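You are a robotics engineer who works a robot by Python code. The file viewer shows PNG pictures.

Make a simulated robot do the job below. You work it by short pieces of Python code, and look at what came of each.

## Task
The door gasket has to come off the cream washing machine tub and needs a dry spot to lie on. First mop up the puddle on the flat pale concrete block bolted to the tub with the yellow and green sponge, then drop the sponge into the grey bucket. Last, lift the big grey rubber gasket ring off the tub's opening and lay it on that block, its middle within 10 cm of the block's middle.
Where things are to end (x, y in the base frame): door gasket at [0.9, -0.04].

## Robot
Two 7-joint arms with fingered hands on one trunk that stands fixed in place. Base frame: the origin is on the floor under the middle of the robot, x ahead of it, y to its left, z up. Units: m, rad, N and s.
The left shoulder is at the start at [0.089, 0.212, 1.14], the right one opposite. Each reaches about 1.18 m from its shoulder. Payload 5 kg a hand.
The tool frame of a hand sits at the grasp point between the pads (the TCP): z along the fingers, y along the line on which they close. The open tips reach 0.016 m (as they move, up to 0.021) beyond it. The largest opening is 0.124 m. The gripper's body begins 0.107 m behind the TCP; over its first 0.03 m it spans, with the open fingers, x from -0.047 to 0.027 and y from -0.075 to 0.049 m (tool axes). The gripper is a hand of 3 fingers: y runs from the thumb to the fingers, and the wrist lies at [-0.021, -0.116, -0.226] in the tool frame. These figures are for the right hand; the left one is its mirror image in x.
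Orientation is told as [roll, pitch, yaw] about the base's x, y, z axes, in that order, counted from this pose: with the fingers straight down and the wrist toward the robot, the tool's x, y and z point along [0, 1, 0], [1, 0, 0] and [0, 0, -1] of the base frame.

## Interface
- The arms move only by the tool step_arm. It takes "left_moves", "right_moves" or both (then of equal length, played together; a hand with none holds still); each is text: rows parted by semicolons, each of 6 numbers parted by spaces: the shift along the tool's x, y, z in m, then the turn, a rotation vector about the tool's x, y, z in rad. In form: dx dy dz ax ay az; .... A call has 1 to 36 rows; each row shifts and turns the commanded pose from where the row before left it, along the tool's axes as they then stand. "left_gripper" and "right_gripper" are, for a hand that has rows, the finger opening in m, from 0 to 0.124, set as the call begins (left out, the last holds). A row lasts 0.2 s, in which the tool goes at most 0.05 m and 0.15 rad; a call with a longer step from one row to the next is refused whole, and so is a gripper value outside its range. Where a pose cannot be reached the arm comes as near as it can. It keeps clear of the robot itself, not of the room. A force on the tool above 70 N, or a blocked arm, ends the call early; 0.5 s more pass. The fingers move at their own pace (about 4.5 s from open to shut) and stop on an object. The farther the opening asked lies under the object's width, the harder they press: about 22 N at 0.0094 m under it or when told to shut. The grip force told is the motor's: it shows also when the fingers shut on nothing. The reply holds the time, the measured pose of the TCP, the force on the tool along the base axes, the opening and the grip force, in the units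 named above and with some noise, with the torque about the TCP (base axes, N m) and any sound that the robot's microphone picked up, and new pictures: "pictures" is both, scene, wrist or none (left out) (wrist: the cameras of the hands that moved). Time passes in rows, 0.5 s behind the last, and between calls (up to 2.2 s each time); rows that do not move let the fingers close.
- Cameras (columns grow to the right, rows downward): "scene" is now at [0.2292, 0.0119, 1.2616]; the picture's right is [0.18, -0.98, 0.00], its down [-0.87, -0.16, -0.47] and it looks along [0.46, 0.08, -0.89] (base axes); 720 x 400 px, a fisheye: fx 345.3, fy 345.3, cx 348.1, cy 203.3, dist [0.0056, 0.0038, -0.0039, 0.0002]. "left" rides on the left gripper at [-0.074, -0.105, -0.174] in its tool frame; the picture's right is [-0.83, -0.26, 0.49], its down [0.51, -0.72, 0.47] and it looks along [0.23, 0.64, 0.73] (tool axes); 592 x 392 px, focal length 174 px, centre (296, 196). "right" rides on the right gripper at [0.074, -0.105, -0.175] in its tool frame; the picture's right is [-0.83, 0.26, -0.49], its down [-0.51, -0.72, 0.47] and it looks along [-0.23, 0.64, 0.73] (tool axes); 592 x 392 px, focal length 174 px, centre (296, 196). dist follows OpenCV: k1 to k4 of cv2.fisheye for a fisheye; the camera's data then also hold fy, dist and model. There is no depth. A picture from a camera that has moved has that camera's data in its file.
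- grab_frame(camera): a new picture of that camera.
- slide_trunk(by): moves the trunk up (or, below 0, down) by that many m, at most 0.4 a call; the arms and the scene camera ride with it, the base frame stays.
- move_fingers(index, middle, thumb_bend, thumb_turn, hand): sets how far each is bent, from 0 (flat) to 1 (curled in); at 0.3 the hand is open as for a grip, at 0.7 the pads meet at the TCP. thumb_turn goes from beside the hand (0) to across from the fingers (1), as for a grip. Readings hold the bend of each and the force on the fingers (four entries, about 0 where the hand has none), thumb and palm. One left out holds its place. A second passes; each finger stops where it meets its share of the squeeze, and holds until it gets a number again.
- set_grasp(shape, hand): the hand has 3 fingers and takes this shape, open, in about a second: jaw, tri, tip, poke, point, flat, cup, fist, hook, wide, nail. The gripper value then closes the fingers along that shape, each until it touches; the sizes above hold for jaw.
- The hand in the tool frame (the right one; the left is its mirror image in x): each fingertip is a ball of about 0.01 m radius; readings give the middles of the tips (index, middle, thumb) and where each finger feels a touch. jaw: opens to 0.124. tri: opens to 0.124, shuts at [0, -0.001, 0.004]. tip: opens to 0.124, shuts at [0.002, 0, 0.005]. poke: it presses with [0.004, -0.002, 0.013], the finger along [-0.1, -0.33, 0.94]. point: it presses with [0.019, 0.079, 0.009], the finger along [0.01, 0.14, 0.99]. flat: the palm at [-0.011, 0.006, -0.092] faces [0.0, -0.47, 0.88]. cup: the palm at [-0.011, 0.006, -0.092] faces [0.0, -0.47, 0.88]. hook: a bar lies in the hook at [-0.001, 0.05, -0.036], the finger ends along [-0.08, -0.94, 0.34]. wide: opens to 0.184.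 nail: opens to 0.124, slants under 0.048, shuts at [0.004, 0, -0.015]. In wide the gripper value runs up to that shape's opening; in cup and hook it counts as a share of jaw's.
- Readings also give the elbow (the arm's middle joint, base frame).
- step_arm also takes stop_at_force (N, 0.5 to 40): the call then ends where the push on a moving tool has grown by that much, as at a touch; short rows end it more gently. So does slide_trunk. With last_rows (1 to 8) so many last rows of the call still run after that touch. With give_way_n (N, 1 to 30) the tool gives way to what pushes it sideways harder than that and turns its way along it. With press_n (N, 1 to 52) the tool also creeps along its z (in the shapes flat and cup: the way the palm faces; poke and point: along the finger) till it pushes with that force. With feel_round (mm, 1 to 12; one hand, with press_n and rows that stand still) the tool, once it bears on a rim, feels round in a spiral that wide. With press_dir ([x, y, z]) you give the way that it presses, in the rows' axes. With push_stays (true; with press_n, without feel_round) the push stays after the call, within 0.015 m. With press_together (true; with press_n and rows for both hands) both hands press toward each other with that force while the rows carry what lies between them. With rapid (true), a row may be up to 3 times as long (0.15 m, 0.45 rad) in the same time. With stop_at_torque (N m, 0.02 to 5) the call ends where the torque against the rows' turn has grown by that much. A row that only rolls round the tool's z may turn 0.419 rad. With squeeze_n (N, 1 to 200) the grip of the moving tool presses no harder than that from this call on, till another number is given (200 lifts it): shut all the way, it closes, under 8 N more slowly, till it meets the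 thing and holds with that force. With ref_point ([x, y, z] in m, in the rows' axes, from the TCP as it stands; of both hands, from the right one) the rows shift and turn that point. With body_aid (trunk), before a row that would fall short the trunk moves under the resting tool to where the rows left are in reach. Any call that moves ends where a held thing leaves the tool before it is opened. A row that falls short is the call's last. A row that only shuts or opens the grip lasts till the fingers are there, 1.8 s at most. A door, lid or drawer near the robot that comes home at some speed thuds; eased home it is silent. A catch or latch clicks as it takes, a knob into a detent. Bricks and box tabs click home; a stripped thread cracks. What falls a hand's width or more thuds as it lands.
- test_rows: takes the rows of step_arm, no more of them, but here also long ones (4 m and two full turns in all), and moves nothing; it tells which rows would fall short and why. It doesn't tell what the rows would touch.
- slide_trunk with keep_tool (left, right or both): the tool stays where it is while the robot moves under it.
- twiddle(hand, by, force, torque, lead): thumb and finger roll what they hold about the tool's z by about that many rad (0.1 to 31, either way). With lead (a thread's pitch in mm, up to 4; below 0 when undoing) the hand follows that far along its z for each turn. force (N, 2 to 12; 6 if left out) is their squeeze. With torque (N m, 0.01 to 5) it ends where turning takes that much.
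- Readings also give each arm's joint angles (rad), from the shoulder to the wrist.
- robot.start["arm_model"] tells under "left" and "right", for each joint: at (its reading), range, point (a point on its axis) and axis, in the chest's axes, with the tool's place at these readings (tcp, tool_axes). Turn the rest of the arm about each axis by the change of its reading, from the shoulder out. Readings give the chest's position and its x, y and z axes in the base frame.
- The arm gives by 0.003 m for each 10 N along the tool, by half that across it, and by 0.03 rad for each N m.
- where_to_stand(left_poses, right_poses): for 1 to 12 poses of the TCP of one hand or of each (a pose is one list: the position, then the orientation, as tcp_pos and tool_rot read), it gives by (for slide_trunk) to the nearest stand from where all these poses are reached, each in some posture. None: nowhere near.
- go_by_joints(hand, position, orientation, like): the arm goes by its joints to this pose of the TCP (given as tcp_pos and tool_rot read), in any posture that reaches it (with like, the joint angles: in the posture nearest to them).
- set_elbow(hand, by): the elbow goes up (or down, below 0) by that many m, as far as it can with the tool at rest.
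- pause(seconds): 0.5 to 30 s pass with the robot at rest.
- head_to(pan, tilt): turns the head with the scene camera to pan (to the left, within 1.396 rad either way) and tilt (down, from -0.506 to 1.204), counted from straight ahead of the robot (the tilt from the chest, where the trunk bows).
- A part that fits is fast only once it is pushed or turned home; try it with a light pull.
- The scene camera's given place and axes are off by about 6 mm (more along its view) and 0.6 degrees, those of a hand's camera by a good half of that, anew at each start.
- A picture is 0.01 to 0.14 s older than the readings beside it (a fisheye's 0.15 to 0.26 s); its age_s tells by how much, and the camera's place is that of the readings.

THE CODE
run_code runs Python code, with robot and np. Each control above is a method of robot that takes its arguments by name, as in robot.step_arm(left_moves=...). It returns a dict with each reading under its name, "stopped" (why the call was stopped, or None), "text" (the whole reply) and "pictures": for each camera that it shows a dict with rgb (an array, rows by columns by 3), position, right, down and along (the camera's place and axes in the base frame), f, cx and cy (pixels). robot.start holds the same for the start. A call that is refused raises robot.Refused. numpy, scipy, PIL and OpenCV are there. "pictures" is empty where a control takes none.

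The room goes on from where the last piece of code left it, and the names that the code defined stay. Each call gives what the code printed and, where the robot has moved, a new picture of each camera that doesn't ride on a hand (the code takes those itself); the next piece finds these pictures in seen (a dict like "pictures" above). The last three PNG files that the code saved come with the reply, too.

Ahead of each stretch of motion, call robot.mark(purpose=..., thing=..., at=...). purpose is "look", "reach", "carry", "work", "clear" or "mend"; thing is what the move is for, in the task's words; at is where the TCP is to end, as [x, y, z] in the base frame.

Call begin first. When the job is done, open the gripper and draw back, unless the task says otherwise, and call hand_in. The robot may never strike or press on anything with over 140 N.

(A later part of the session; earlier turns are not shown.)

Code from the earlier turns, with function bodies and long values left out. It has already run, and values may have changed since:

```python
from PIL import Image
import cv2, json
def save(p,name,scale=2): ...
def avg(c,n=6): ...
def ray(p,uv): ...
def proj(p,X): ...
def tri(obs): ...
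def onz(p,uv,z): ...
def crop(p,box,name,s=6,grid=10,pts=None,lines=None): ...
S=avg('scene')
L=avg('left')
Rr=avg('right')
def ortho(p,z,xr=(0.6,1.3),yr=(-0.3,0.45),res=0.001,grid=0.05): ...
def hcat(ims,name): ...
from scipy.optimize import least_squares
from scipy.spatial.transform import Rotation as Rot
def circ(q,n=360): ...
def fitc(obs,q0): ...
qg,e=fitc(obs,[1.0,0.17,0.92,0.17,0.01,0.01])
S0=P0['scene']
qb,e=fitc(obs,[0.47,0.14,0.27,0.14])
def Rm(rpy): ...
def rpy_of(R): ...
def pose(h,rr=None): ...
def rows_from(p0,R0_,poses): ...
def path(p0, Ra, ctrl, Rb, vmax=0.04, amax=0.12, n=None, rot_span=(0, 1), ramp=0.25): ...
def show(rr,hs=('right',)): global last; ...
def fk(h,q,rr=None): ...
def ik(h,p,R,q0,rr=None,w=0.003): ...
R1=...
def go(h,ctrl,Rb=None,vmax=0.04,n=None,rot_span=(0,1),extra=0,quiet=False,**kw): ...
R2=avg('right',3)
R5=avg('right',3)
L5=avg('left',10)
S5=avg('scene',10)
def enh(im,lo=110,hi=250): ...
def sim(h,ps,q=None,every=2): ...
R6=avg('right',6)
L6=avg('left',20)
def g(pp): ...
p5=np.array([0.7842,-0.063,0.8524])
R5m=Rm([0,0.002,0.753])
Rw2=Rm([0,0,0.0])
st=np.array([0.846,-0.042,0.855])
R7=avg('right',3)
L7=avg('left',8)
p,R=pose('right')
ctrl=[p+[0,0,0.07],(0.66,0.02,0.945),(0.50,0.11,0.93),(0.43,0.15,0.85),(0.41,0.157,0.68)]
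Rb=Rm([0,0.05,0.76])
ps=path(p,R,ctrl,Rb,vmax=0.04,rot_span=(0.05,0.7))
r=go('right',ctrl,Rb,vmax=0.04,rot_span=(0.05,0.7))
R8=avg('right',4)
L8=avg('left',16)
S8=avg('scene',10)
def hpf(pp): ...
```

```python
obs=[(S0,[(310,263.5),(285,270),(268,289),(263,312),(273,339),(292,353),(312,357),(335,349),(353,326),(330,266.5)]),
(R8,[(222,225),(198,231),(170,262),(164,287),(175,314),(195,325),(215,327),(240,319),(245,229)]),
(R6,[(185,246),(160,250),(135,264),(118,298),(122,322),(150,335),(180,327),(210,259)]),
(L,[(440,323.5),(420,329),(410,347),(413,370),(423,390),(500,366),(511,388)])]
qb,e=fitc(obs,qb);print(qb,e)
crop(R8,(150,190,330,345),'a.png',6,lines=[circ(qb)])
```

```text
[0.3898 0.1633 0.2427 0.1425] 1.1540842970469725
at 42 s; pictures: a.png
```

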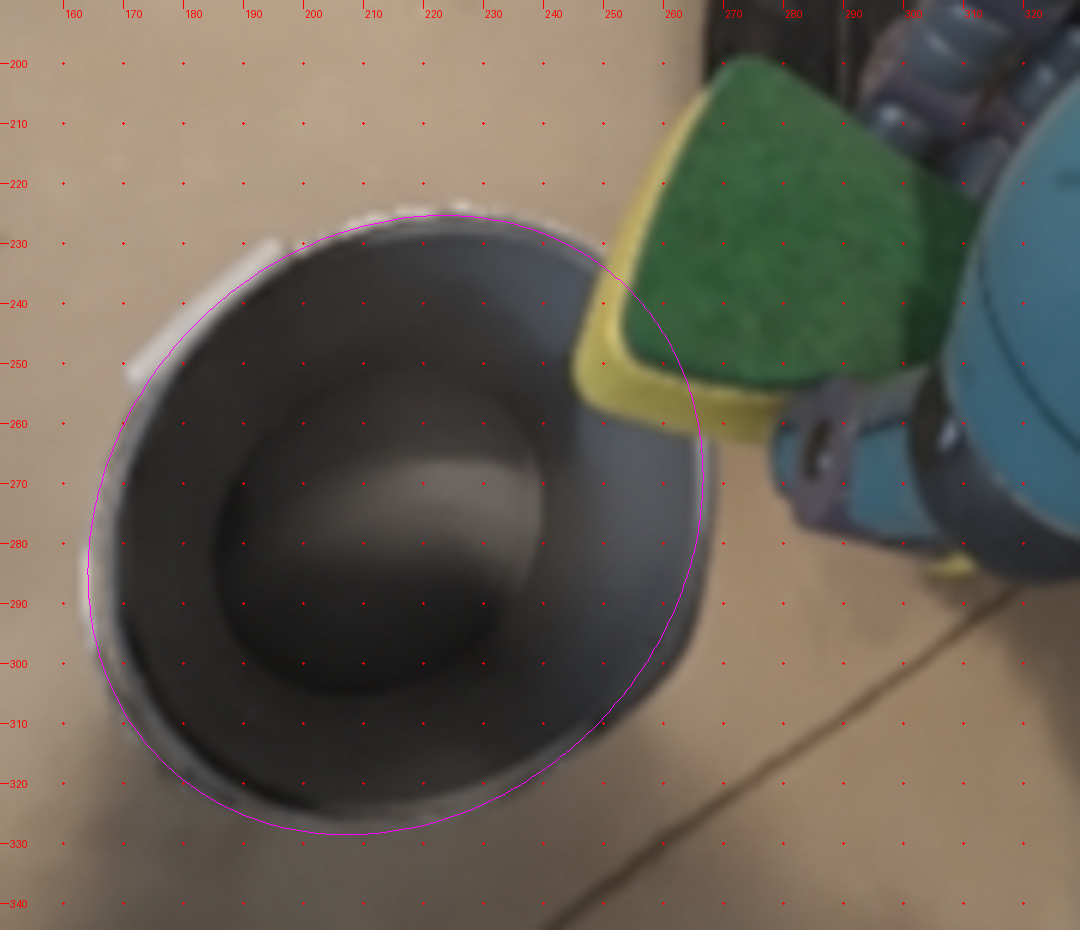

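```python
p,R=pose('right')
Rb=Rm([0,0.2,0.8]);ctrl=[(0.398,0.168,0.5),(0.397,0.17,0.205)]
ps=path(p,R,ctrl,Rb)
sim('right',ps,every=4)
tx=robot.test_rows(right_moves=rows_from(p,R,ps))['text'];print(tx)
if tx.startswith('every'):
    robot.mark(purpose="carry",thing="sponge to the grey bucket",at=[0.397,0.17,0.205])
    r=go('right',ctrl,Rb)
    if r['stopped'] is None and np.linalg.norm(np.array(r['right_tcp_pos'])-ctrl[-1])<0.015:
        robot.mark(purpose="clear",thing="sponge in the grey bucket",at=[0.397,0.17,0.205])
        r=robot.step_arm(right_moves='0 0 0 0 0 0',right_gripper=0.09);show(r)
R9=avg('right',4);save(R9,'a.png')
```

```text
[0.41  0.155 0.67 ] elbow [ 0.503 -0.344  0.937] wrist [0.349 0.07  0.902] [ 1.72  0.35 -1.84  2.28  0.42 -1.36  1.31] 0.0
[0.404 0.162 0.558] elbow [ 0.477 -0.333  0.885] wrist [0.35  0.081 0.793] [ 1.6   0.33 -1.94  2.09  0.29 -1.23  1.3 ] 0.0
[0.399 0.167 0.401] elbow [ 0.437 -0.301  0.823] wrist [0.355 0.094 0.64 ] [ 1.45  0.26 -2.02  1.76  0.19 -1.01  1.29] 0.0
[0.397 0.17  0.249] elbow [ 0.389 -0.243  0.767] wrist [0.362 0.103 0.492] [ 1.29  0.13 -2.07  1.32  0.15 -0.75  1.28] 0.0
[0.397 0.17  0.205] elbow [ 0.37  -0.218  0.751] wrist [0.364 0.106 0.449] [ 1.24  0.08 -2.08  1.16  0.15 -0.66  1.27] 0.0
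every row is in reach
right fingertips at the last pose, as now bent (base frame): [[0.408, 0.195, 0.198], [0.426, 0.179, 0.198], [0.372, 0.146, 0.211]]
t 45.8 stopped None
  right_tcp_pos [0.3999, 0.1711, 0.2072]
  right_tool_rot [0.002, 0.193, 0.804]
  right_ft_force [0.0, -0.2, -0.4]
  right_moment [0.01, 0.01, 0.0]
  right_width 0.0369
  right_finger_force 2.2
  right_shape jaw
  right_bend [0.6, 0.6, 0.57, 1.0]
  right_finger forces [0.0, 0.0, 0.0, 0.0, 0.0, 0.0]
  right_fingertips [[0.0077, 0.0241, 0.0046], [-0.0155, 0.0248, 0.0047], [0.0003, -0.0375, 0.0037]]
  right_joint angles [1.244, 0.084, -2.066, 1.166, 0.15, -0.653, 1.262]
  right_elbow [0.3702, -0.2194, 0.7506]
  right joints allow a turn about the tool's z of [1.92, -0.524]
  trunk travel left (down, up) [-0.331, 0.232]
  chest position [0.072, -0.0003, 1.1502]
t 46.8 stopped None
  right_tcp_pos [0.4002, 0.1709, 0.2075]
  right_tool_rot [0.002, 0.191, 0.804]
  right_ft_force [0.9, -0.2, 0.1]
  right_mean force [0.14, 0.0, -0.22]
  right_moment [0.01, 0.0, 0.0]
  right_width 0.0918
  right_finger_force 0.2
  right_shape jaw
  right_bend [0.41, 0.41, 0.4, 0.99]
  right_finger forces [0.1, 0.0, 0.1, 0.0, 0.0, 0.0]
  right_fingertips [[0.0083, 0.0559, 0.0049], [-0.0165, 0.0548, 0.0044], [-0.0003, -0.0576, 0.0044]]
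  right_joint angles [1.244, 0.086, -2.065, 1.168, 0.147, -0.653, 1.262]
  right_elbow [0.3714, -0.2211, 0.7491]
  right joints allow a turn about the tool's z of [1.92, -0.524]
  trunk travel left (down, up) [-0.331, 0.232]
  chest position [0.072, -0.0003, 1.1502]
  heard thud
at 47 s; pictures: scene, a.png
```

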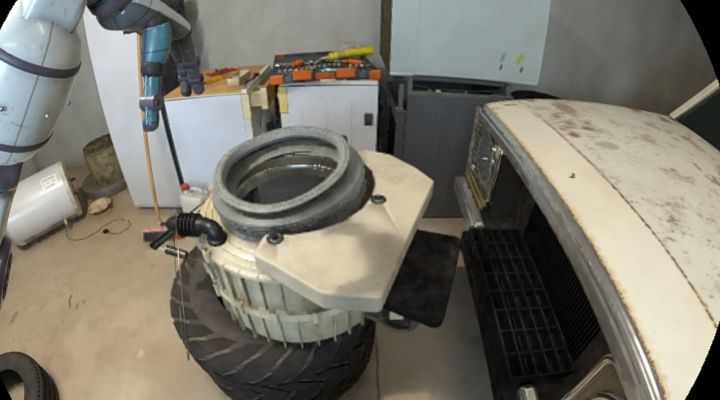

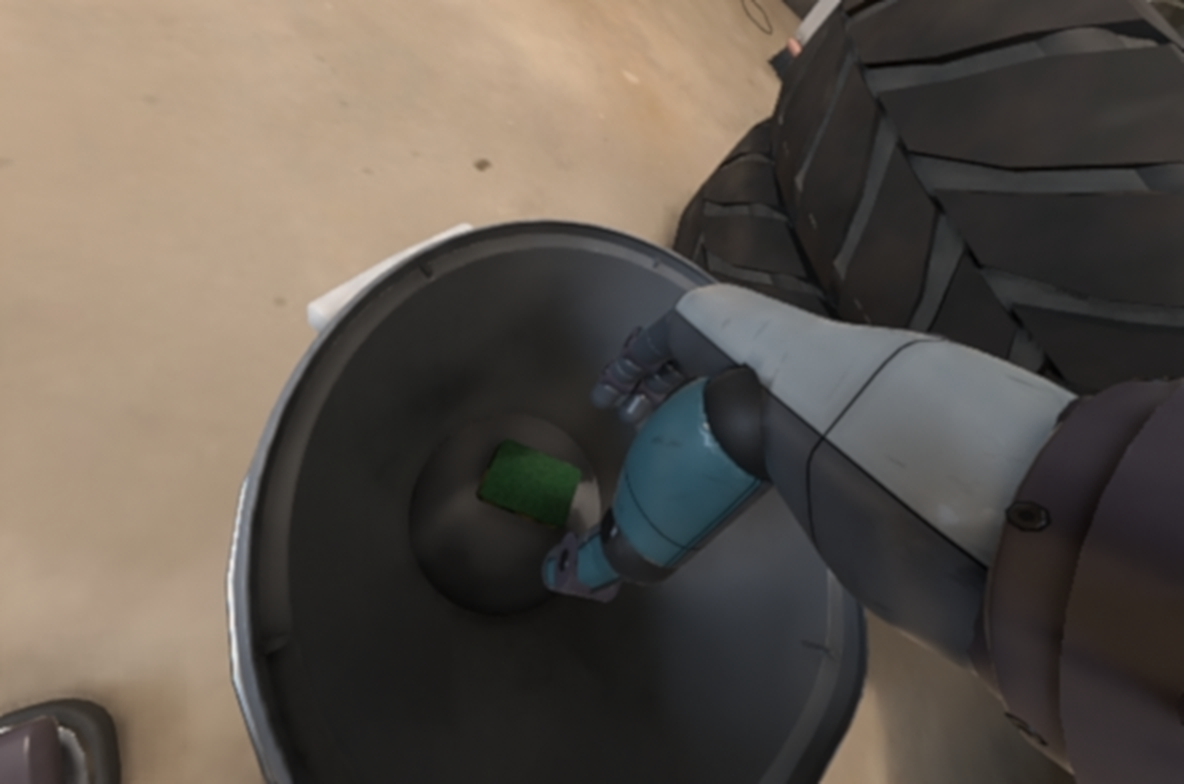

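```python
L9=avg('left',10);S9=avg('scene',10)
crop(R7,(70,0,350,185),'a.png',6)
crop(R8,(420,55,592,205),'b.png',8)
crop(L9,(275,110,415,245),'c.png',10,5)
```

```text
at 47 s; pictures: a.png, b.png, c.png
```

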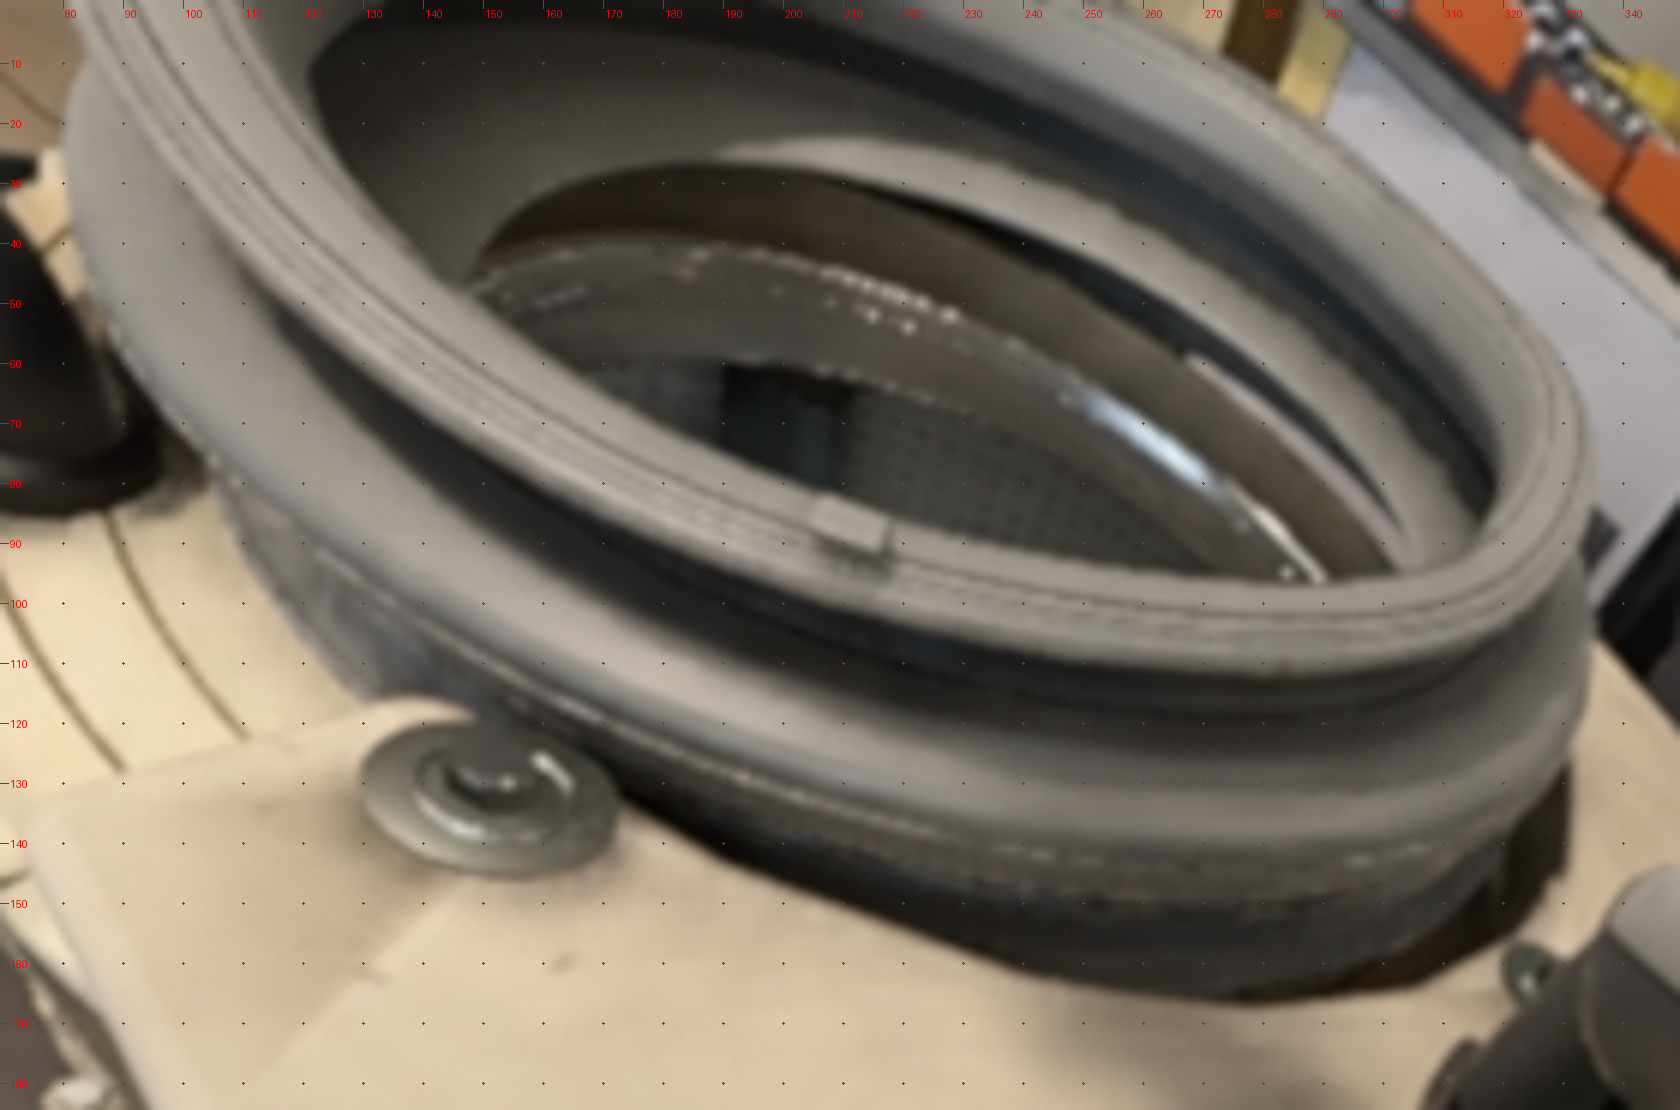

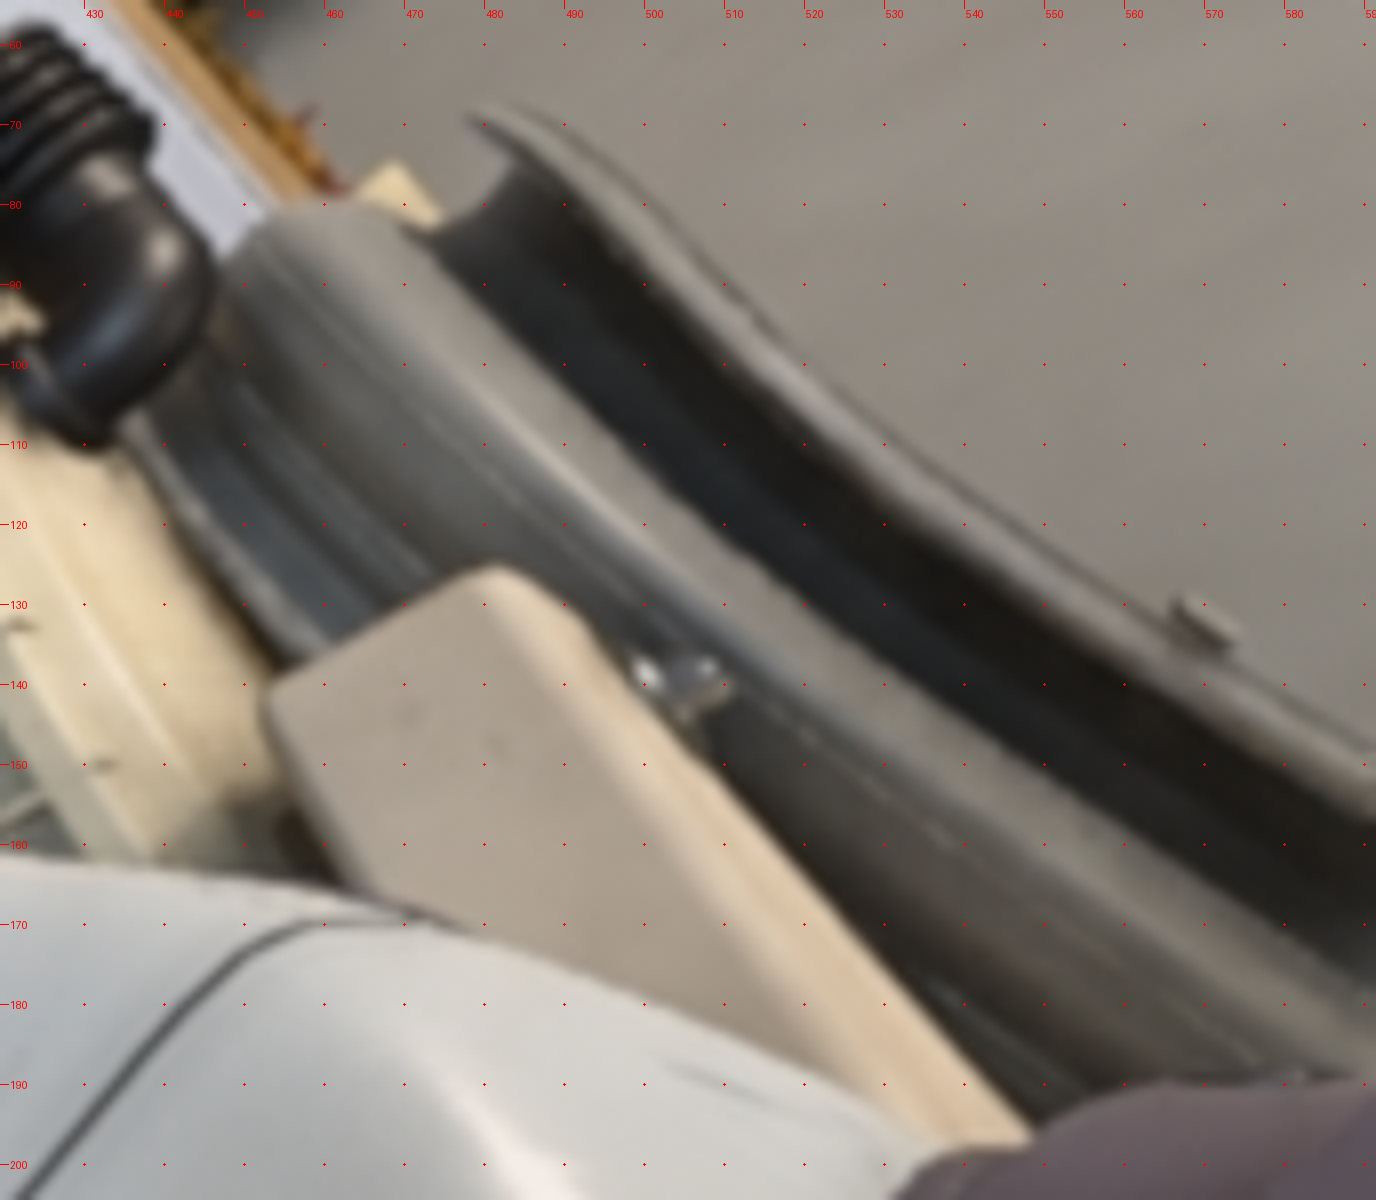

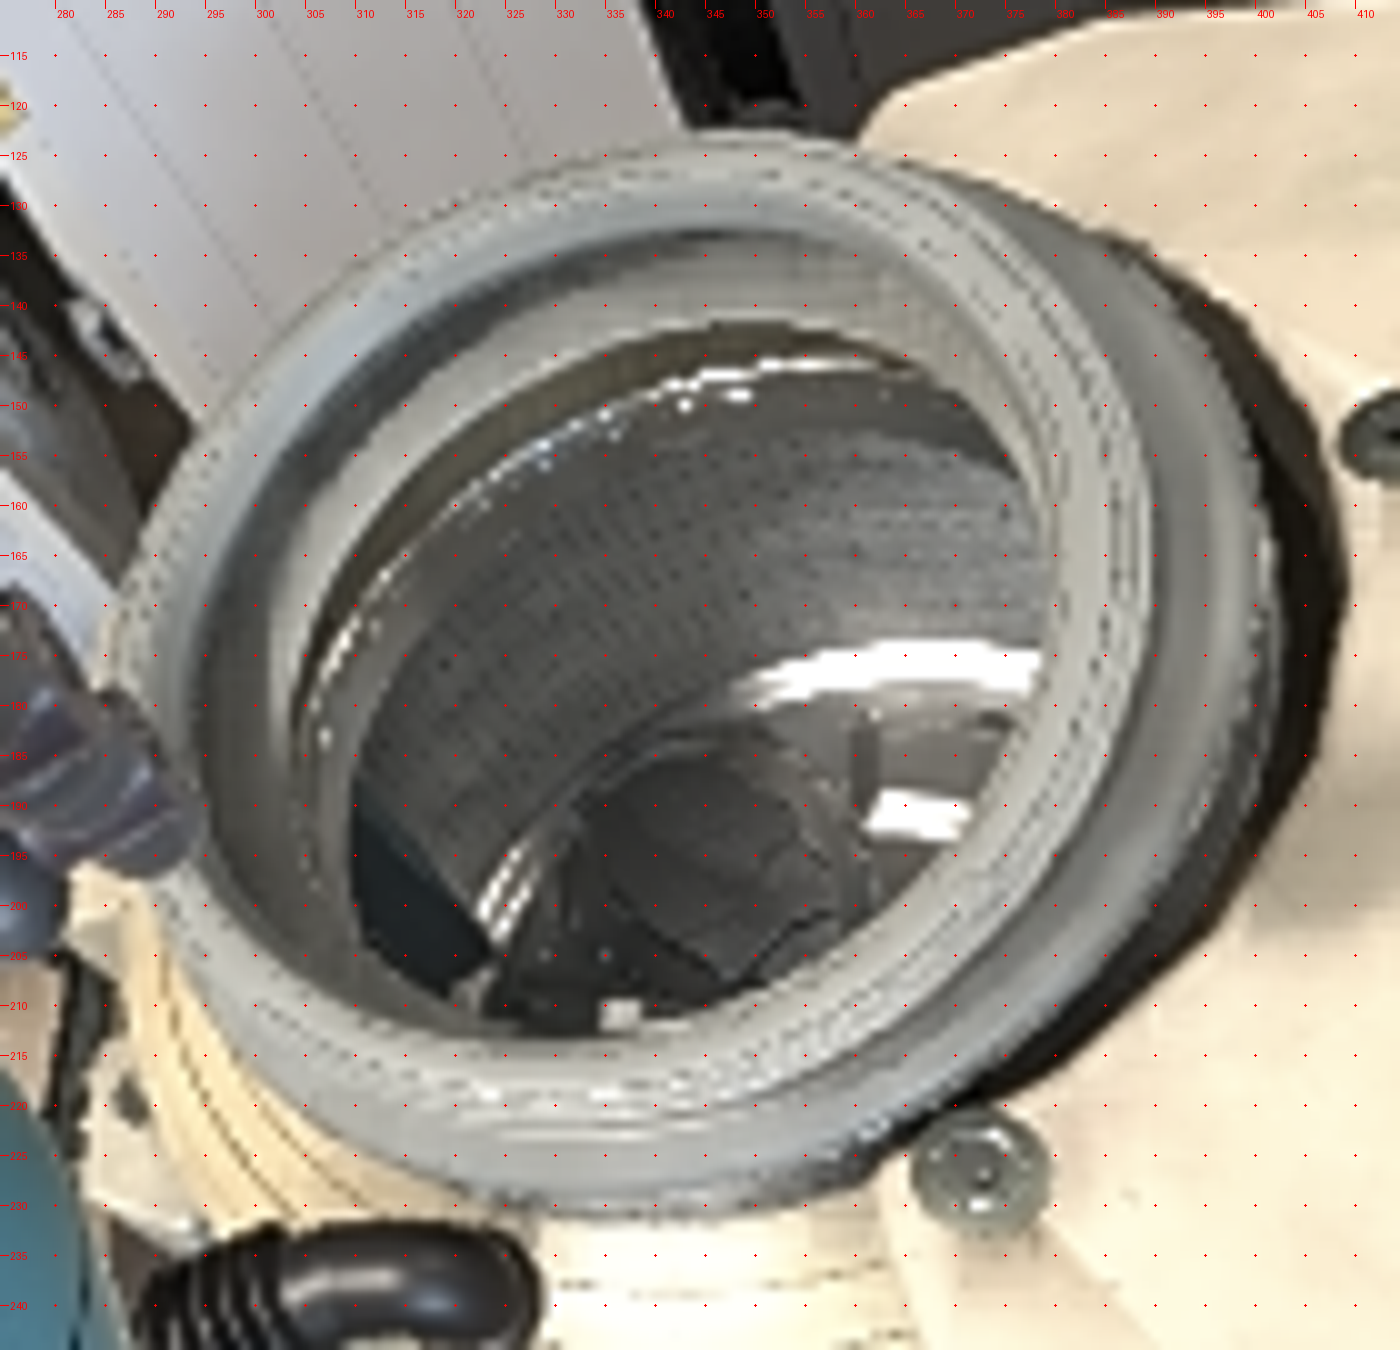

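```python
rim_obs=[(S,[(305,124.5),(280,127),(250,137),(230,149),(218,165),(214,182),(222,199),(240,208.5),(262,211.5),(290,207.5),(320,194),(340,176),(348.5,156),(341,137),(325,127.5)],0.5),
(L9,[(348,122.5),(330,125.5),(315,133),(300,146),(290,160),(284.5,173),(310,218),(320,221.5),(335,223),(355,218.5),(375,204),(386,187),(389.7,165),(386,147.5),(375,131.5),(362,124.5)],1),
(Rr,[(65,44.5),(30,49),(5,61),(100,46.5),(140,57),(170,76),(182,97),(170,122),(145,135.5),(115,142),(85,143.5),(50,140),(20,131),(2,120)],1),
(R1,[(5,37),(40,36),(80,39.5),(120,47),(160,58.5),(200,79),(220,98),(232,125),(225,147),(200,169.5),(170,190),(130,208),(90,221),(50,228),(10,230.5)],0.7),
(R2,[(205,2),(230,21),(245,40),(251.5,56),(240,74),(200,90),(150,106),(100,116),(50,122),(5,124)],0.4),
(R5,[(275,44.5),(260,50),(256,63),(260,79),(275,97),(300,116),(330,135),(400,145.5),(408.5,135),(403,123),(380,100),(350,75),(320,56.5),(295,46.5)],1),
(R7,[(82,2),(90,20),(110,44),(140,67),(170,84),(210,100),(250,109.5),(285,112),(315,106),(330,93),(334.5,75),(325,54),(300,29),(275,10)],0.7),
(R8,[(490,74),(510,94),(540,118),(570,139),(590,151)],0.5)]
def wav(q,t):
    r_=q[3]+q[4]*np.cos(2*t)+q[5]*np.sin(2*t)+q[12]*np.cos(3*t)+q[13]*np.sin(3*t)
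    z=q[2]+q[6]*np.cos(t)+q[7]*np.sin(t)+q[8]*np.cos(2*t)+q[9]*np.sin(2*t)+q[10]*np.cos(3*t)+q[11]*np.sin(3*t)
    return np.stack([q[0]+r_*np.cos(t),q[1]+r_*np.sin(t),z],-1)
T=np.linspace(0,2*np.pi,2000)
def fitw(obs,q0,reg=100):
    def res(q):
        C=wav(q,T);out=[]
        for p_,uvs,w in obs:
            uv=proj(p_,C)
            if p_ is S: uv=uv+q[14:16]*100
            for a in uvs:
                dd=uv-np.array(a); i=np.argmin((dd**2).sum(1)); i=min(max(i,1),len(uv)-2); t=uv[i+1]-uv[i-1]; t/=np.linalg.norm(t)
                out.append(w*(dd[i,0]*t[1]-dd[i,1]*t[0]))
        return np.r_[out,reg*q[10:14],20*q[14:16]]
    def jac(q):
        f0=res(q);return np.stack([(res(q+np.eye(len(q))[i]*2e-4)-f0)/2e-4 for i in range(len(q))],1)
    s=least_squares(res,q0,jac=jac);return s.x,np.sqrt(np.mean(s.fun**2))
qw,e=fitw(rim_obs,np.r_[1.004,0.174,0.90,0.177,0,0,0.027,-0.019,np.zeros(8)]);print(qw,e)
for a in range(-180,180,15): print(a,wav(qw,np.radians(a)))
print('tab',tri([(L9,(336.5,211)),(Rr,(48.5,133)),(R5,(288.5,96.5)),(R7,(211,86.5)),(R8,(570.5,131.5))]))
print('boltA',tri([(L9,(372.8,226)),(R5,(243,107.5)),(R7,(151.5,124.5)),(R8,(508,137))]))
C=wav(qw,T)
crop(R5,(225,30,425,200),'a.png',6,lines=[C])
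crop(R1,(0,25,260,290),'b.png',4,lines=[C])
crop(L9,(275,110,415,245),'c.png',7,lines=[C])
```

```text
[ 1.019   0.1768  0.9009  0.1849  0.0127  0.0053  0.013  -0.0172 -0.0045
 -0.0016 -0.0006 -0.0016  0.0005  0.0015  0.0137  0.0257] 0.9163907935362502
-180 [0.8219 0.1768 0.8839]
-165 [0.8286 0.1258 0.8896]
-150 [0.8507 0.0796 0.8962]
-135 [0.885  0.0428 0.9029]
-120 [0.9271 0.0177 0.9095]
-105 [0.9729 0.0049 0.9156]
-90 [1.019  0.0031 0.9209]
-75 [1.0635 0.0107 0.9248]
-60 [1.1057 0.0266 0.9265]
-45 [1.1449 0.0509 0.9254]
-30 [1.1793 0.0842 0.9215]
-15 [1.2049 0.127  0.9155]
0 [1.2171 0.1768 0.9088]
15 [1.2121 0.2286 0.9027]
30 [1.1899 0.2755 0.8983]
45 [1.1539 0.3118 0.8956]
60 [1.1102 0.3349 0.894 ]
75 [1.0643 0.3459 0.8923]
90 [1.019  0.3474 0.8898]
105 [0.9748 0.3415 0.8863]
120 [0.9317 0.3279 0.8824]
135 [0.891  0.3048 0.8794]
150 [0.856  0.2709 0.8784]
165 [0.8316 0.227  0.88  ]
tab (array([0.8586, 0.1554, 0.8878]), [[20.8, -10.0], [-3.6, -7.5], [-2.1, -4.6], [-16.6, -13.5], [-26.9, -8.7]])
boltA (array([0.7929, 0.157 , 0.846 ]), [[-1.0, -0.5], [-0.8, -0.6], [-0.0, 2.0], [0.9, 0.6]])
at 47 s; pictures: a.png, b.png, c.png
```

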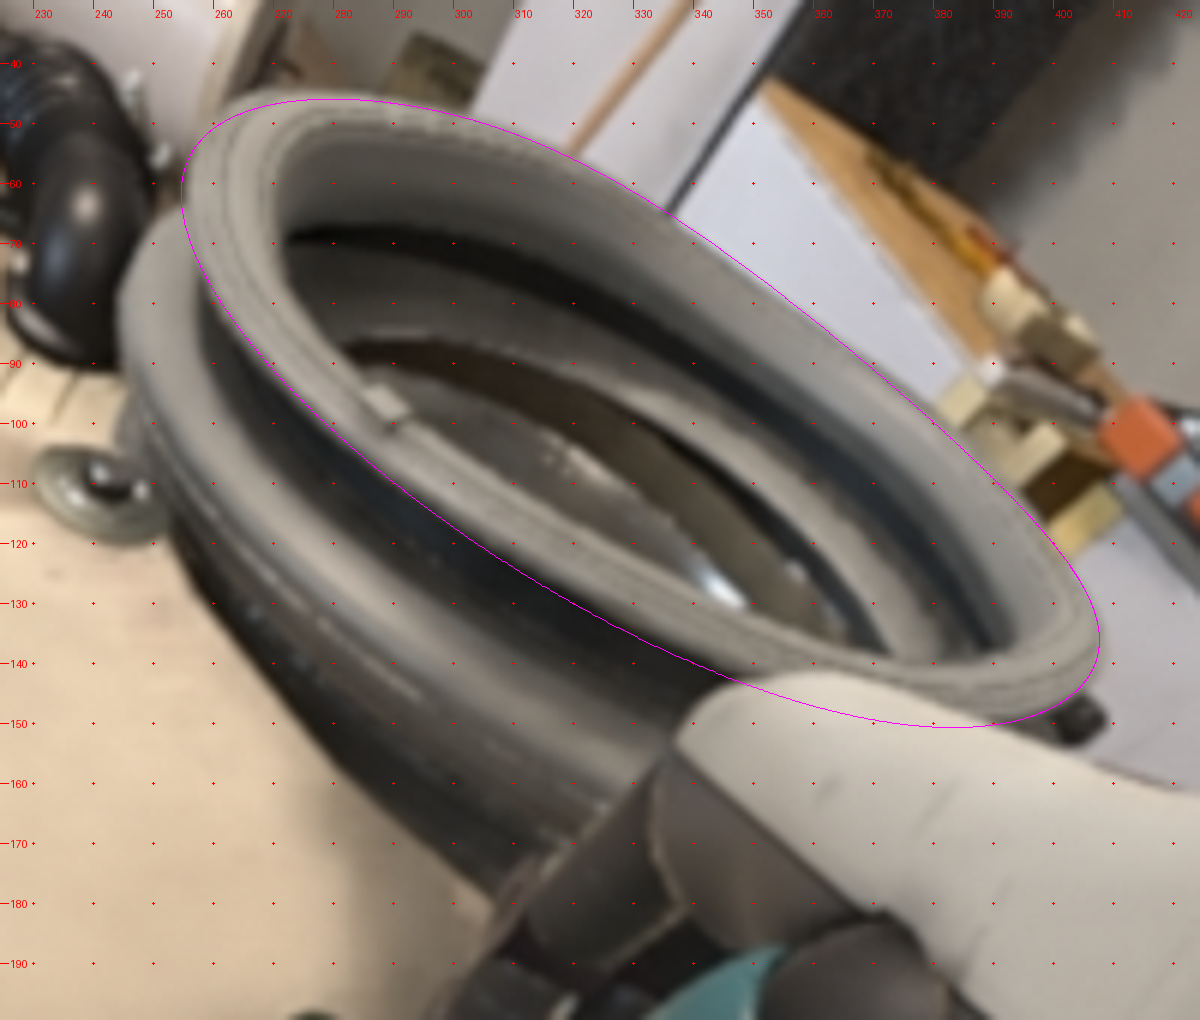

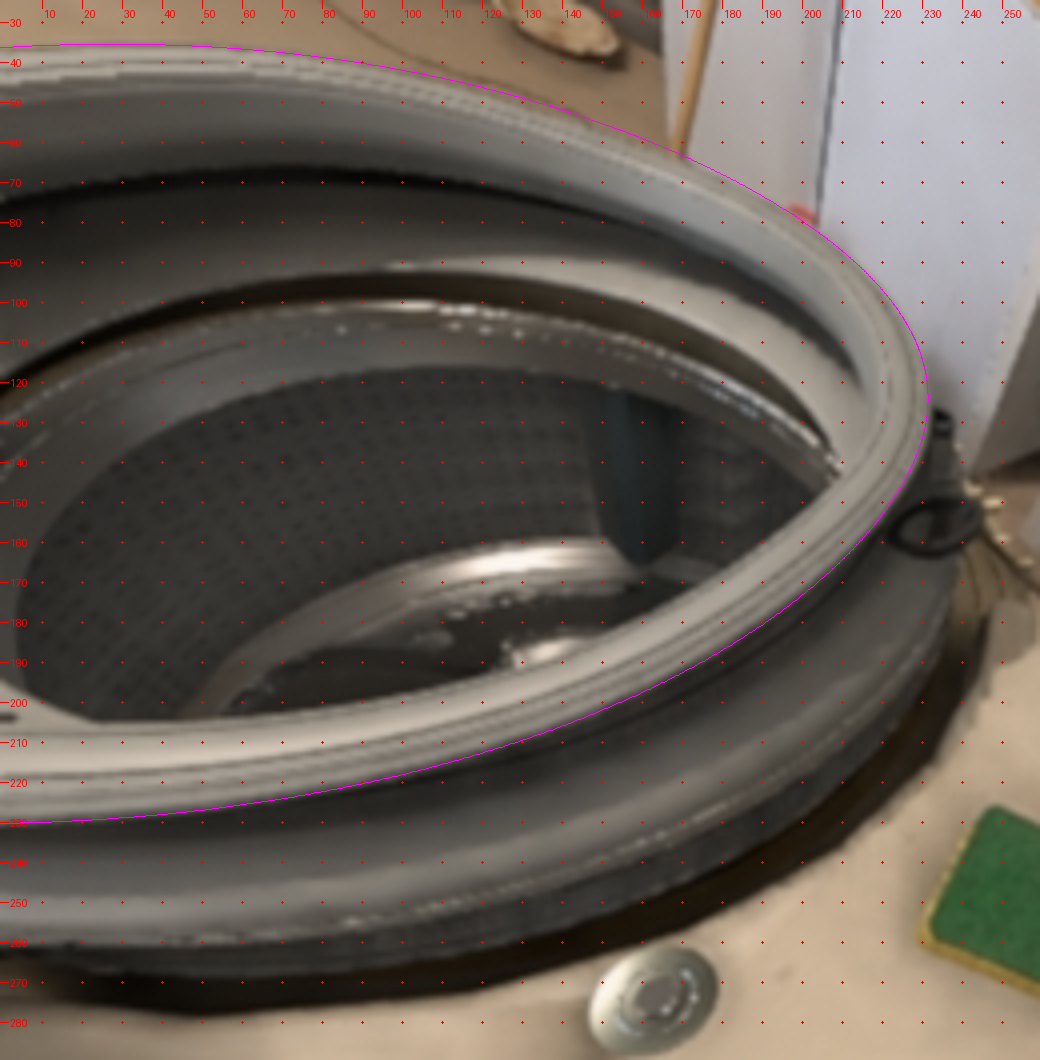

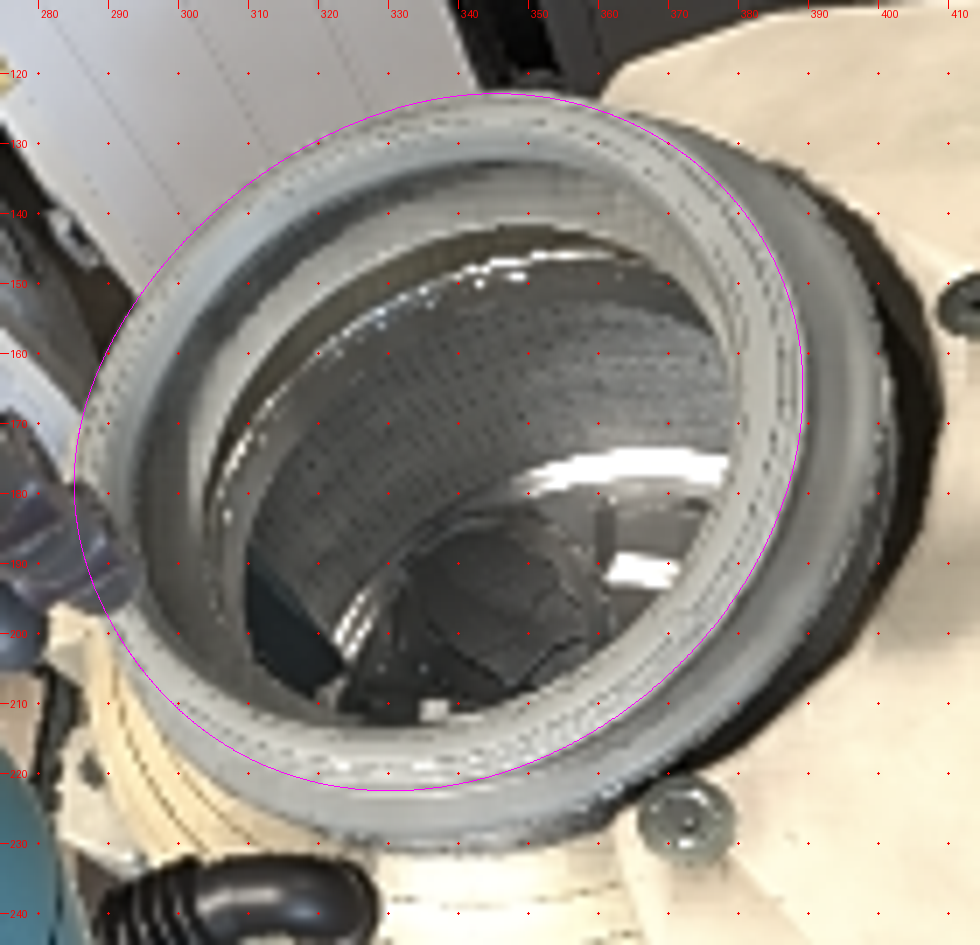

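```python
cg=np.array([1.019,0.177,0])
def prof(p_,uv,ang):
    e=np.array([np.cos(np.radians(ang)),np.sin(np.radians(ang)),0]);n=np.array([-e[1],e[0],0])
    o,d=ray(p_,uv);X=o+d*((cg-o)@n)/(d@n);return round(float((X-cg)@e),4),round(float(X[2]),4)
print(R8['position'])
for uv in [(477.5,69.5),(481,67),(484,74),(480,79),(475,82),(465,80),(455,80),(447,87),(434,108)]: print(uv,prof(R8,uv,106))
# body: widest line (silhouette / mould line)
body=[(L9,[(310,225),(325,230),(340,231.5),(355,229),(375,215),(390,201),(400,186),(402.5,172),(398,152),(388,135),(370,126.5),(296,215)],1),
(R2,[(2,209),(50,204),(100,196),(150,184),(200,168),(230,148),(250,131)],0.5),
(R1,[(30,260),(60,258),(90,254.5),(130,244),(170,231),(200,214),(225,192)],0.7),
(R7,[(88,55),(105,76),(125,94),(165,118),(200,131),(240,141),(300,142),(325,132),(334,110)],0.7),
(Rr,[(70,161.5),(90,163),(120,162),(150,155),(180,138),(193,120)],0.7)]
qB,e=fitw(body,np.r_[1.02,0.17,0.85,0.205,0,0,0.01,-0.015,np.zeros(8)],reg=1000);print(qB,e)
for a in range(-180,180,30): print(a,wav(qB,np.radians(a)))
# inner edge of the flange seen from the left camera
for uv in [(379.5,165),(379,175),(376,184),(370,194),(360,204),(345,211.5),(330,213.5),(315,212.5),(303,206)]:
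    X=onz(L9,uv,0.90);a=np.arctan2(X[1]-cg[1],X[0]-cg[0]);W=wav(qw,a);X=onz(L9,uv,W[2]-0.003)
    print(np.degrees(a).round(),X,'flange width',round(np.linalg.norm((W-cg)[:2])-np.linalg.norm((X-cg)[:2]),4))
for uv in [(100,50),(100,66),(100,70),(100,92),(100,101),(140,58),(140,73),(140,95)]:
    print(uv,[ (z,round(float(np.linalg.norm((onz(R1,uv,z)-cg)[:2])),3)) for z in (0.89,0.87,0.86,0.85,0.82,0.80,0.78)])
```

```text
[0.2912 0.1441 0.8566]
(477.5, 69.5) (0.1753, 0.8775)
(481, 67) (0.1749, 0.8841)
(484, 74) (0.1566, 0.8803)
(480, 79) (0.1524, 0.8704)
(475, 82) (0.1538, 0.8611)
(465, 80) (0.1736, 0.8508)
(455, 80) (0.19, 0.8377)
(447, 87) (0.1887, 0.818)
(434, 108) (0.1638, 0.7696)
[ 1.0116  0.1647  0.9029  0.2022  0.0042 -0.0022  0.0473  0.0266 -0.0007
  0.0185 -0.     -0.0001 -0.0002 -0.0001  0.      0.    ] 0.925647876869129
-180 [0.805  0.1647 0.855 ]
-150 [0.8363 0.0634 0.8644]
-120 [ 0.9126 -0.0068  0.8726]
-90 [ 1.0116 -0.0332  0.877 ]
-60 [ 1.1127 -0.0104  0.8879]
-30 [1.1903 0.0615 0.9143]
0 [1.2179 0.1647 0.9495]
30 [1.1869 0.2658 0.9727]
60 [1.1108 0.3365 0.9659]
90 [1.0116 0.3627 0.9303]
120 [0.9107 0.3394 0.8867]
150 [0.8331 0.2677 0.8589]
-128.0 [0.9174 0.0504 0.9031] flange width 0.0247
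-140.0 [0.8921 0.068  0.8978] flange width 0.0241
-150.0 [0.874  0.0885 0.8933] flange width 0.0244
-161.0 [0.8582 0.1166 0.8885] flange width 0.0248
-173.0 [0.8483 0.1536 0.8835] flange width 0.0252
173.0 [0.8527 0.2003 0.8788] flange width 0.028
159.0 [0.8727 0.2427 0.876 ] flange width 0.0314
142.0 [0.903  0.2849 0.8757] flange width 0.026
124.0 [0.9481 0.3142 0.8786] flange width 0.0213
(100, 50) [(0.89, 0.163), (0.87, 0.196), (0.86, 0.212), (0.85, 0.229), (0.82, 0.278), (0.8, 0.311), (0.78, 0.344)]
(100, 66) [(0.89, 0.116), (0.87, 0.146), (0.86, 0.161), (0.85, 0.176), (0.82, 0.221), (0.8, 0.251), (0.78, 0.281)]
(100, 70) [(0.89, 0.106), (0.87, 0.135), (0.86, 0.149), (0.85, 0.164), (0.82, 0.207), (0.8, 0.236), (0.78, 0.266)]
(100, 92) [(0.89, 0.05), (0.87, 0.075), (0.86, 0.088), (0.85, 0.101), (0.82, 0.139), (0.8, 0.164), (0.78, 0.189)]
(100, 101) [(0.89, 0.029), (0.87, 0.053), (0.86, 0.065), (0.85, 0.077), (0.82, 0.113), (0.8, 0.137), (0.78, 0.161)]
(140, 58) [(0.89, 0.179), (0.87, 0.211), (0.86, 0.228), (0.85, 0.244), (0.82, 0.293), (0.8, 0.326), (0.78, 0.359)]
(140, 73) [(0.89, 0.132), (0.87, 0.161), (0.86, 0.175), (0.85, 0.189), (0.82, 0.233), (0.8, 0.263), (0.78, 0.292)]
(140, 95) [(0.89, 0.075), (0.87, 0.096), (0.86, 0.107), (0.85, 0.119), (0.82, 0.155), (0.8, 0.18), (0.78, 0.205)]
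at 47 s; pictures: none, as the robot has not moved
```

```python
tau=0.40
tilt=Rot.from_rotvec([0,-tau,0]).as_matrix()
RgR=tilt@Rm([0,0,np.pi/2]);RgL=tilt@Rm([0,0,-np.pi/2])
print(RgR[:,2],RgL[:,2],rpy_of(RgR),rpy_of(RgL))
gR=np.array([1.016,0.017,0.913]);gL=np.array([1.016,0.333,0.880])
preR=gR+[-0.01,0,0.07];preL=gL+[-0.01,0,0.07]
pr,Rr_=pose('right');pl,Rl_=pose('left')
psR=path(pr,Rr_,[(0.40,0.168,0.5),(0.41,0.16,0.8),(0.47,0.13,0.97),(0.7,0.05,1.03),(0.97,0.017,1.03),preR],RgR,n=36,ramp=0.18,rot_span=(0.35,0.97))
psL=[(pl,Rl_)]*16+path(pl,Rl_,[(0.95,0.32,1.12),preL],RgL,n=20)
def mx(p0,R0_,ps):
    a=np.array([[float(x) for x in s.split()] for s in rows_from(p0,R0_,ps).split(';')]);return np.linalg.norm(a[:,:3],axis=1).max(),np.linalg.norm(a[:,3:],axis=1).max()
print(mx(pr,Rr_,psR),mx(pl,Rl_,psL))
d=np.array([-0.12,-0.21,0])
tailR=[(gR,RgR),(gR+[0,0,0.11],RgR),(gR+d+[0,0,0.11],RgR),(gR+d+[0,0,0.04],RgR)]
tailL=[(gL,RgL),(gL+[0,0,0.12],RgL),(gL+d+[0,0,0.12],RgL),(gL+d+[0,0,0.05],RgL)]
q=sim('right',psR,every=3);sim('right',tailR,q,every=1)
q=sim('left',psL[16:],every=3);sim('left',tailL,q,every=1)
print(robot.test_rows(right_moves=rows_from(pr,Rr_,psR),left_moves=rows_from(pl,Rl_,psL))['text'])
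print(robot.test_rows(right_moves=rows_from(pr,Rr_,psR[1::2]+tailR),left_moves=rows_from(pl,Rl_,psL[1::2]+tailL))['text'])
```

```text
[ 0.3894  0.     -0.9211] [ 0.3894  0.     -0.9211] [-0.4    -0.      1.5708] [ 0.4    -0.     -1.5708]
(np.float64(0.044468669869920784), np.float64(0.049914372679620046)) (np.float64(0.026953461744273217), np.float64(0.1073375693781073))
[0.4   0.171 0.211] elbow [ 0.371 -0.224  0.752] wrist [0.367 0.105 0.454] [ 1.25  0.09 -2.06  1.18  0.15 -0.66  1.26] 0.0
[0.4   0.17  0.263] elbow [ 0.395 -0.249  0.772] wrist [0.367 0.104 0.506] [ 1.32  0.14 -2.06  1.36  0.18 -0.77  1.26] 0.0
[0.401 0.169 0.375] elbow [ 0.438 -0.286  0.819] wrist [0.367 0.103 0.619] [ 1.45  0.22 -2.03  1.68  0.27 -0.96  1.24] 0.0
[0.403 0.166 0.509] elbow [ 0.479 -0.31   0.878] wrist [0.369 0.1   0.752] [ 1.6   0.28 -1.97  1.97  0.4  -1.15  1.24] 0.0
[0.408 0.163 0.642] elbow [ 0.514 -0.32   0.945] wrist [0.375 0.097 0.885] [ 1.75  0.3  -1.86  2.18  0.59 -1.31  1.24] 0.0
[0.42  0.155 0.775] elbow [ 0.542 -0.327  1.032] wrist [0.379 0.085 1.016] [ 1.94  0.32 -1.72  2.32  0.8  -1.38  1.15] 0.0
[0.456 0.139 0.901] elbow [ 0.545 -0.36   1.125] wrist [0.407 0.061 1.138] [ 2.12  0.39 -1.54  2.36  1.06 -1.36  0.95] 0.0
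[0.552 0.102 0.982] elbow [ 0.519 -0.423  1.166] wrist [0.496 0.017 1.215] [ 2.21  0.53 -1.43  2.22  1.27 -1.25  0.54] 0.0
[0.676 0.067 1.014] elbow [ 0.505 -0.449  1.163] wrist [ 0.615 -0.027  1.242] [ 2.2   0.59 -1.39  1.98  1.4  -1.15  0.08] 0.0
[0.807 0.041 1.025] elbow [ 0.515 -0.431  1.15 ] wrist [ 0.741 -0.063  1.248] [ 2.16  0.55 -1.35  1.65  1.53 -1.1  -0.4 ] 0.0
[0.931 0.023 1.018] elbow [ 0.54  -0.375  1.135] wrist [ 0.863 -0.089  1.236] [ 2.13  0.42 -1.3   1.24  1.66 -1.1  -0.87] 0.0
[0.997 0.017 0.993] elbow [ 0.555 -0.323  1.126] wrist [ 0.928 -0.099  1.209] [ 2.1   0.3  -1.27  0.96  1.71 -1.12 -1.13] 0.0
[1.006 0.017 0.983] elbow [ 0.557 -0.313  1.122] wrist [ 0.938 -0.099  1.199] [ 2.1   0.28 -1.26  0.91  1.71 -1.11 -1.17] 0.0
[1.016 0.017 0.913] elbow [ 0.557 -0.303  1.088] wrist [ 0.948 -0.099  1.129] [ 2.02  0.26 -1.27  0.86  1.71 -1.05 -1.23] 0.0
[1.016 0.017 1.023] elbow [ 0.561 -0.295  1.147] wrist [ 0.948 -0.099  1.239] [ 2.15  0.24 -1.25  0.82  1.73 -1.16 -1.19] 0.0
[ 0.896 -0.193  1.023] elbow [ 0.457 -0.519  1.118] wrist [ 0.828 -0.309  1.239] [ 2.06  0.76 -1.2   1.39  1.8  -1.2  -1.12] 0.0
[ 0.896 -0.193  0.953] elbow [ 0.449 -0.524  1.087] wrist [ 0.828 -0.309  1.169] [ 1.98  0.78 -1.22  1.42  1.77 -1.12 -1.16] 0.0
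[0.703 0.251 1.167] elbow [0.436 0.534 1.067] wrist [0.586 0.273 1.392] [ 1.86  0.78 -0.56  1.99  1.07 -2.    0.76] 0.0
[0.741 0.261 1.158] elbow [0.433 0.536 1.061] wrist [0.622 0.295 1.381] [ 1.85  0.79 -0.56  1.91  1.07 -1.87  0.55] 0.0
[0.813 0.281 1.136] elbow [0.436 0.531 1.05 ] wrist [0.694 0.337 1.354] [ 1.82  0.77 -0.57  1.72  1.11 -1.66  0.13] 0.0
[0.883 0.301 1.101] elbow [0.45  0.512 1.042] wrist [0.771 0.379 1.316] [ 1.81  0.72 -0.58  1.49  1.2  -1.52 -0.34] 0.0
[0.945 0.317 1.052] elbow [0.472 0.482 1.04 ] wrist [0.847 0.415 1.266] [ 1.83  0.64 -0.59  1.22  1.31 -1.47 -0.85] 0.0
[0.99  0.329 0.989] elbow [0.497 0.446 1.045] wrist [0.91  0.44  1.204] [ 1.86  0.55 -0.6   0.93  1.39 -1.48 -1.35] 0.0
[1.005 0.333 0.952] elbow [0.51  0.424 1.051] wrist [0.936 0.448 1.168] [ 1.88  0.5  -0.61  0.76  1.42 -1.51 -1.6 ] 0.0
[1.006 0.333 0.95 ] elbow [0.511 0.423 1.052] wrist [0.938 0.449 1.166] [ 1.88  0.5  -0.62  0.75  1.42 -1.51 -1.62] 0.0
[1.016 0.333 0.88 ] elbow [0.511 0.41  1.029] wrist [0.948 0.449 1.096] [ 1.83  0.47 -0.62  0.67  1.42 -1.44 -1.71] 0.0
[1.016 0.333 1.   ] elbow [0.524 0.407 1.093] wrist [0.948 0.449 1.216] [ 1.98  0.47 -0.63  0.65  1.41 -1.55 -1.64] 0.0
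[0.896 0.123 1.   ] elbow [0.494 0.419 0.987] wrist [0.828 0.239 1.216] [ 1.73  0.49 -0.64  1.42  1.34 -1.49 -1.04] 0.0001
[0.896 0.123 0.93 ] elbow [0.476 0.424 0.951] wrist [0.828 0.239 1.146] [ 1.64  0.5  -0.65  1.44  1.32 -1.42 -1.08] 0.0
every row is in reach
left fingertips at the last pose, as now bent (base frame): [[1.0, 0.263, 0.944], [1.023, 0.263, 0.952], [1.007, 0.406, 0.949]]
right fingertips at the last pose, as now bent (base frame): [[1.002, 0.077, 0.973], [1.024, 0.077, 0.982], [1.008, -0.035, 0.977]]
every row is in reach
left fingertips at the last pose, as now bent (base frame): [[0.889, 0.053, 0.923], [0.913, 0.053, 0.932], [0.897, 0.196, 0.929]]
right fingertips at the last pose, as now bent (base frame): [[0.892, -0.133, 0.944], [0.914, -0.133, 0.953], [0.899, -0.245, 0.949]]
at 47 s; pictures: scene
```

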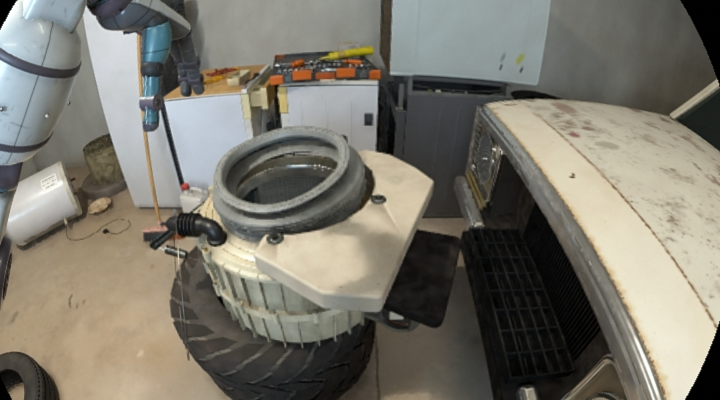

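```python
robot.mark(purpose="reach",thing="door gasket",at=gR.round(3).tolist())
r=robot.step_arm(right_moves=rows_from(pr,Rr_,psR),left_moves=rows_from(pl,Rl_,psL),right_gripper=0.065,left_gripper=0.065,squeeze_n=200)
show(r,('right','left'))
R10=avg('right',4);L10=avg('left',4);S10=avg('scene',6)
crop(R10,(0,0,592,392),'a.png',2,0,lines=[C],pts=[gR])
crop(L10,(0,0,592,392),'b.png',2,0,lines=[C],pts=[gL])
crop(S10,(150,60,450,320),'c.png',4,0)
```

```text
t 54.5 stopped None
  right_tcp_pos [1.0076, 0.023, 0.9807]
  right_tool_rot [-0.391, 0.003, 1.568]
  right_ft_force [-0.1, 0.0, -1.3]
  right_moment [0.03, -0.03, -0.01]
  right_width 0.0651
  right_finger_force 0.0
  right_shape jaw
  right_bend [0.49, 0.49, 0.48, 1.0]
  right_finger forces [0.1, 0.0, 0.0, 0.0, 0.0, 0.1]
  right_fingertips [[0.0085, 0.0418, 0.0054], [-0.0162, 0.0422, 0.0053], [-0.0002, -0.0432, 0.0041]]
  right_joint angles [2.079, 0.26, -1.213, 0.887, 1.665, -1.14, -1.159]
  right_elbow [0.5602, -0.3029, 1.1106]
  left_tcp_pos [1.006, 0.3338, 0.9499]
  left_tool_rot [0.4, 0.002, -1.573]
  left_ft_force [1.0, -0.8, 0.5]
  left_moment [0.06, 0.01, 0.03]
  left_width 0.0648
  left_finger_force 0.1
  left_shape jaw
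  left_bend [0.49, 0.49, 0.5, 1.0]
  left_finger forces [0.0, 0.1, 0.0, 0.1, 0.0, 0.0]
  left_fingertips [[-0.0086, 0.0426, 0.0057], [0.0141, 0.0424, 0.0054], [-0.0003, -0.0441, 0.0029]]
  left_joint angles [1.913, 0.525, -0.723, 0.749, 1.511, -1.475, -1.62]
  left_elbow [0.5134, 0.4317, 1.0647]
  left joints allow a turn about the tool's z of [0.349, -4.189]
  right joints allow a turn about the tool's z of [3.491, -0.524]
  trunk travel left (down, up) [-0.331, 0.232]
  chest position [0.0714, 0.0007, 1.1497]
at 55 s; pictures: scene, a.png, b.png, c.png
```

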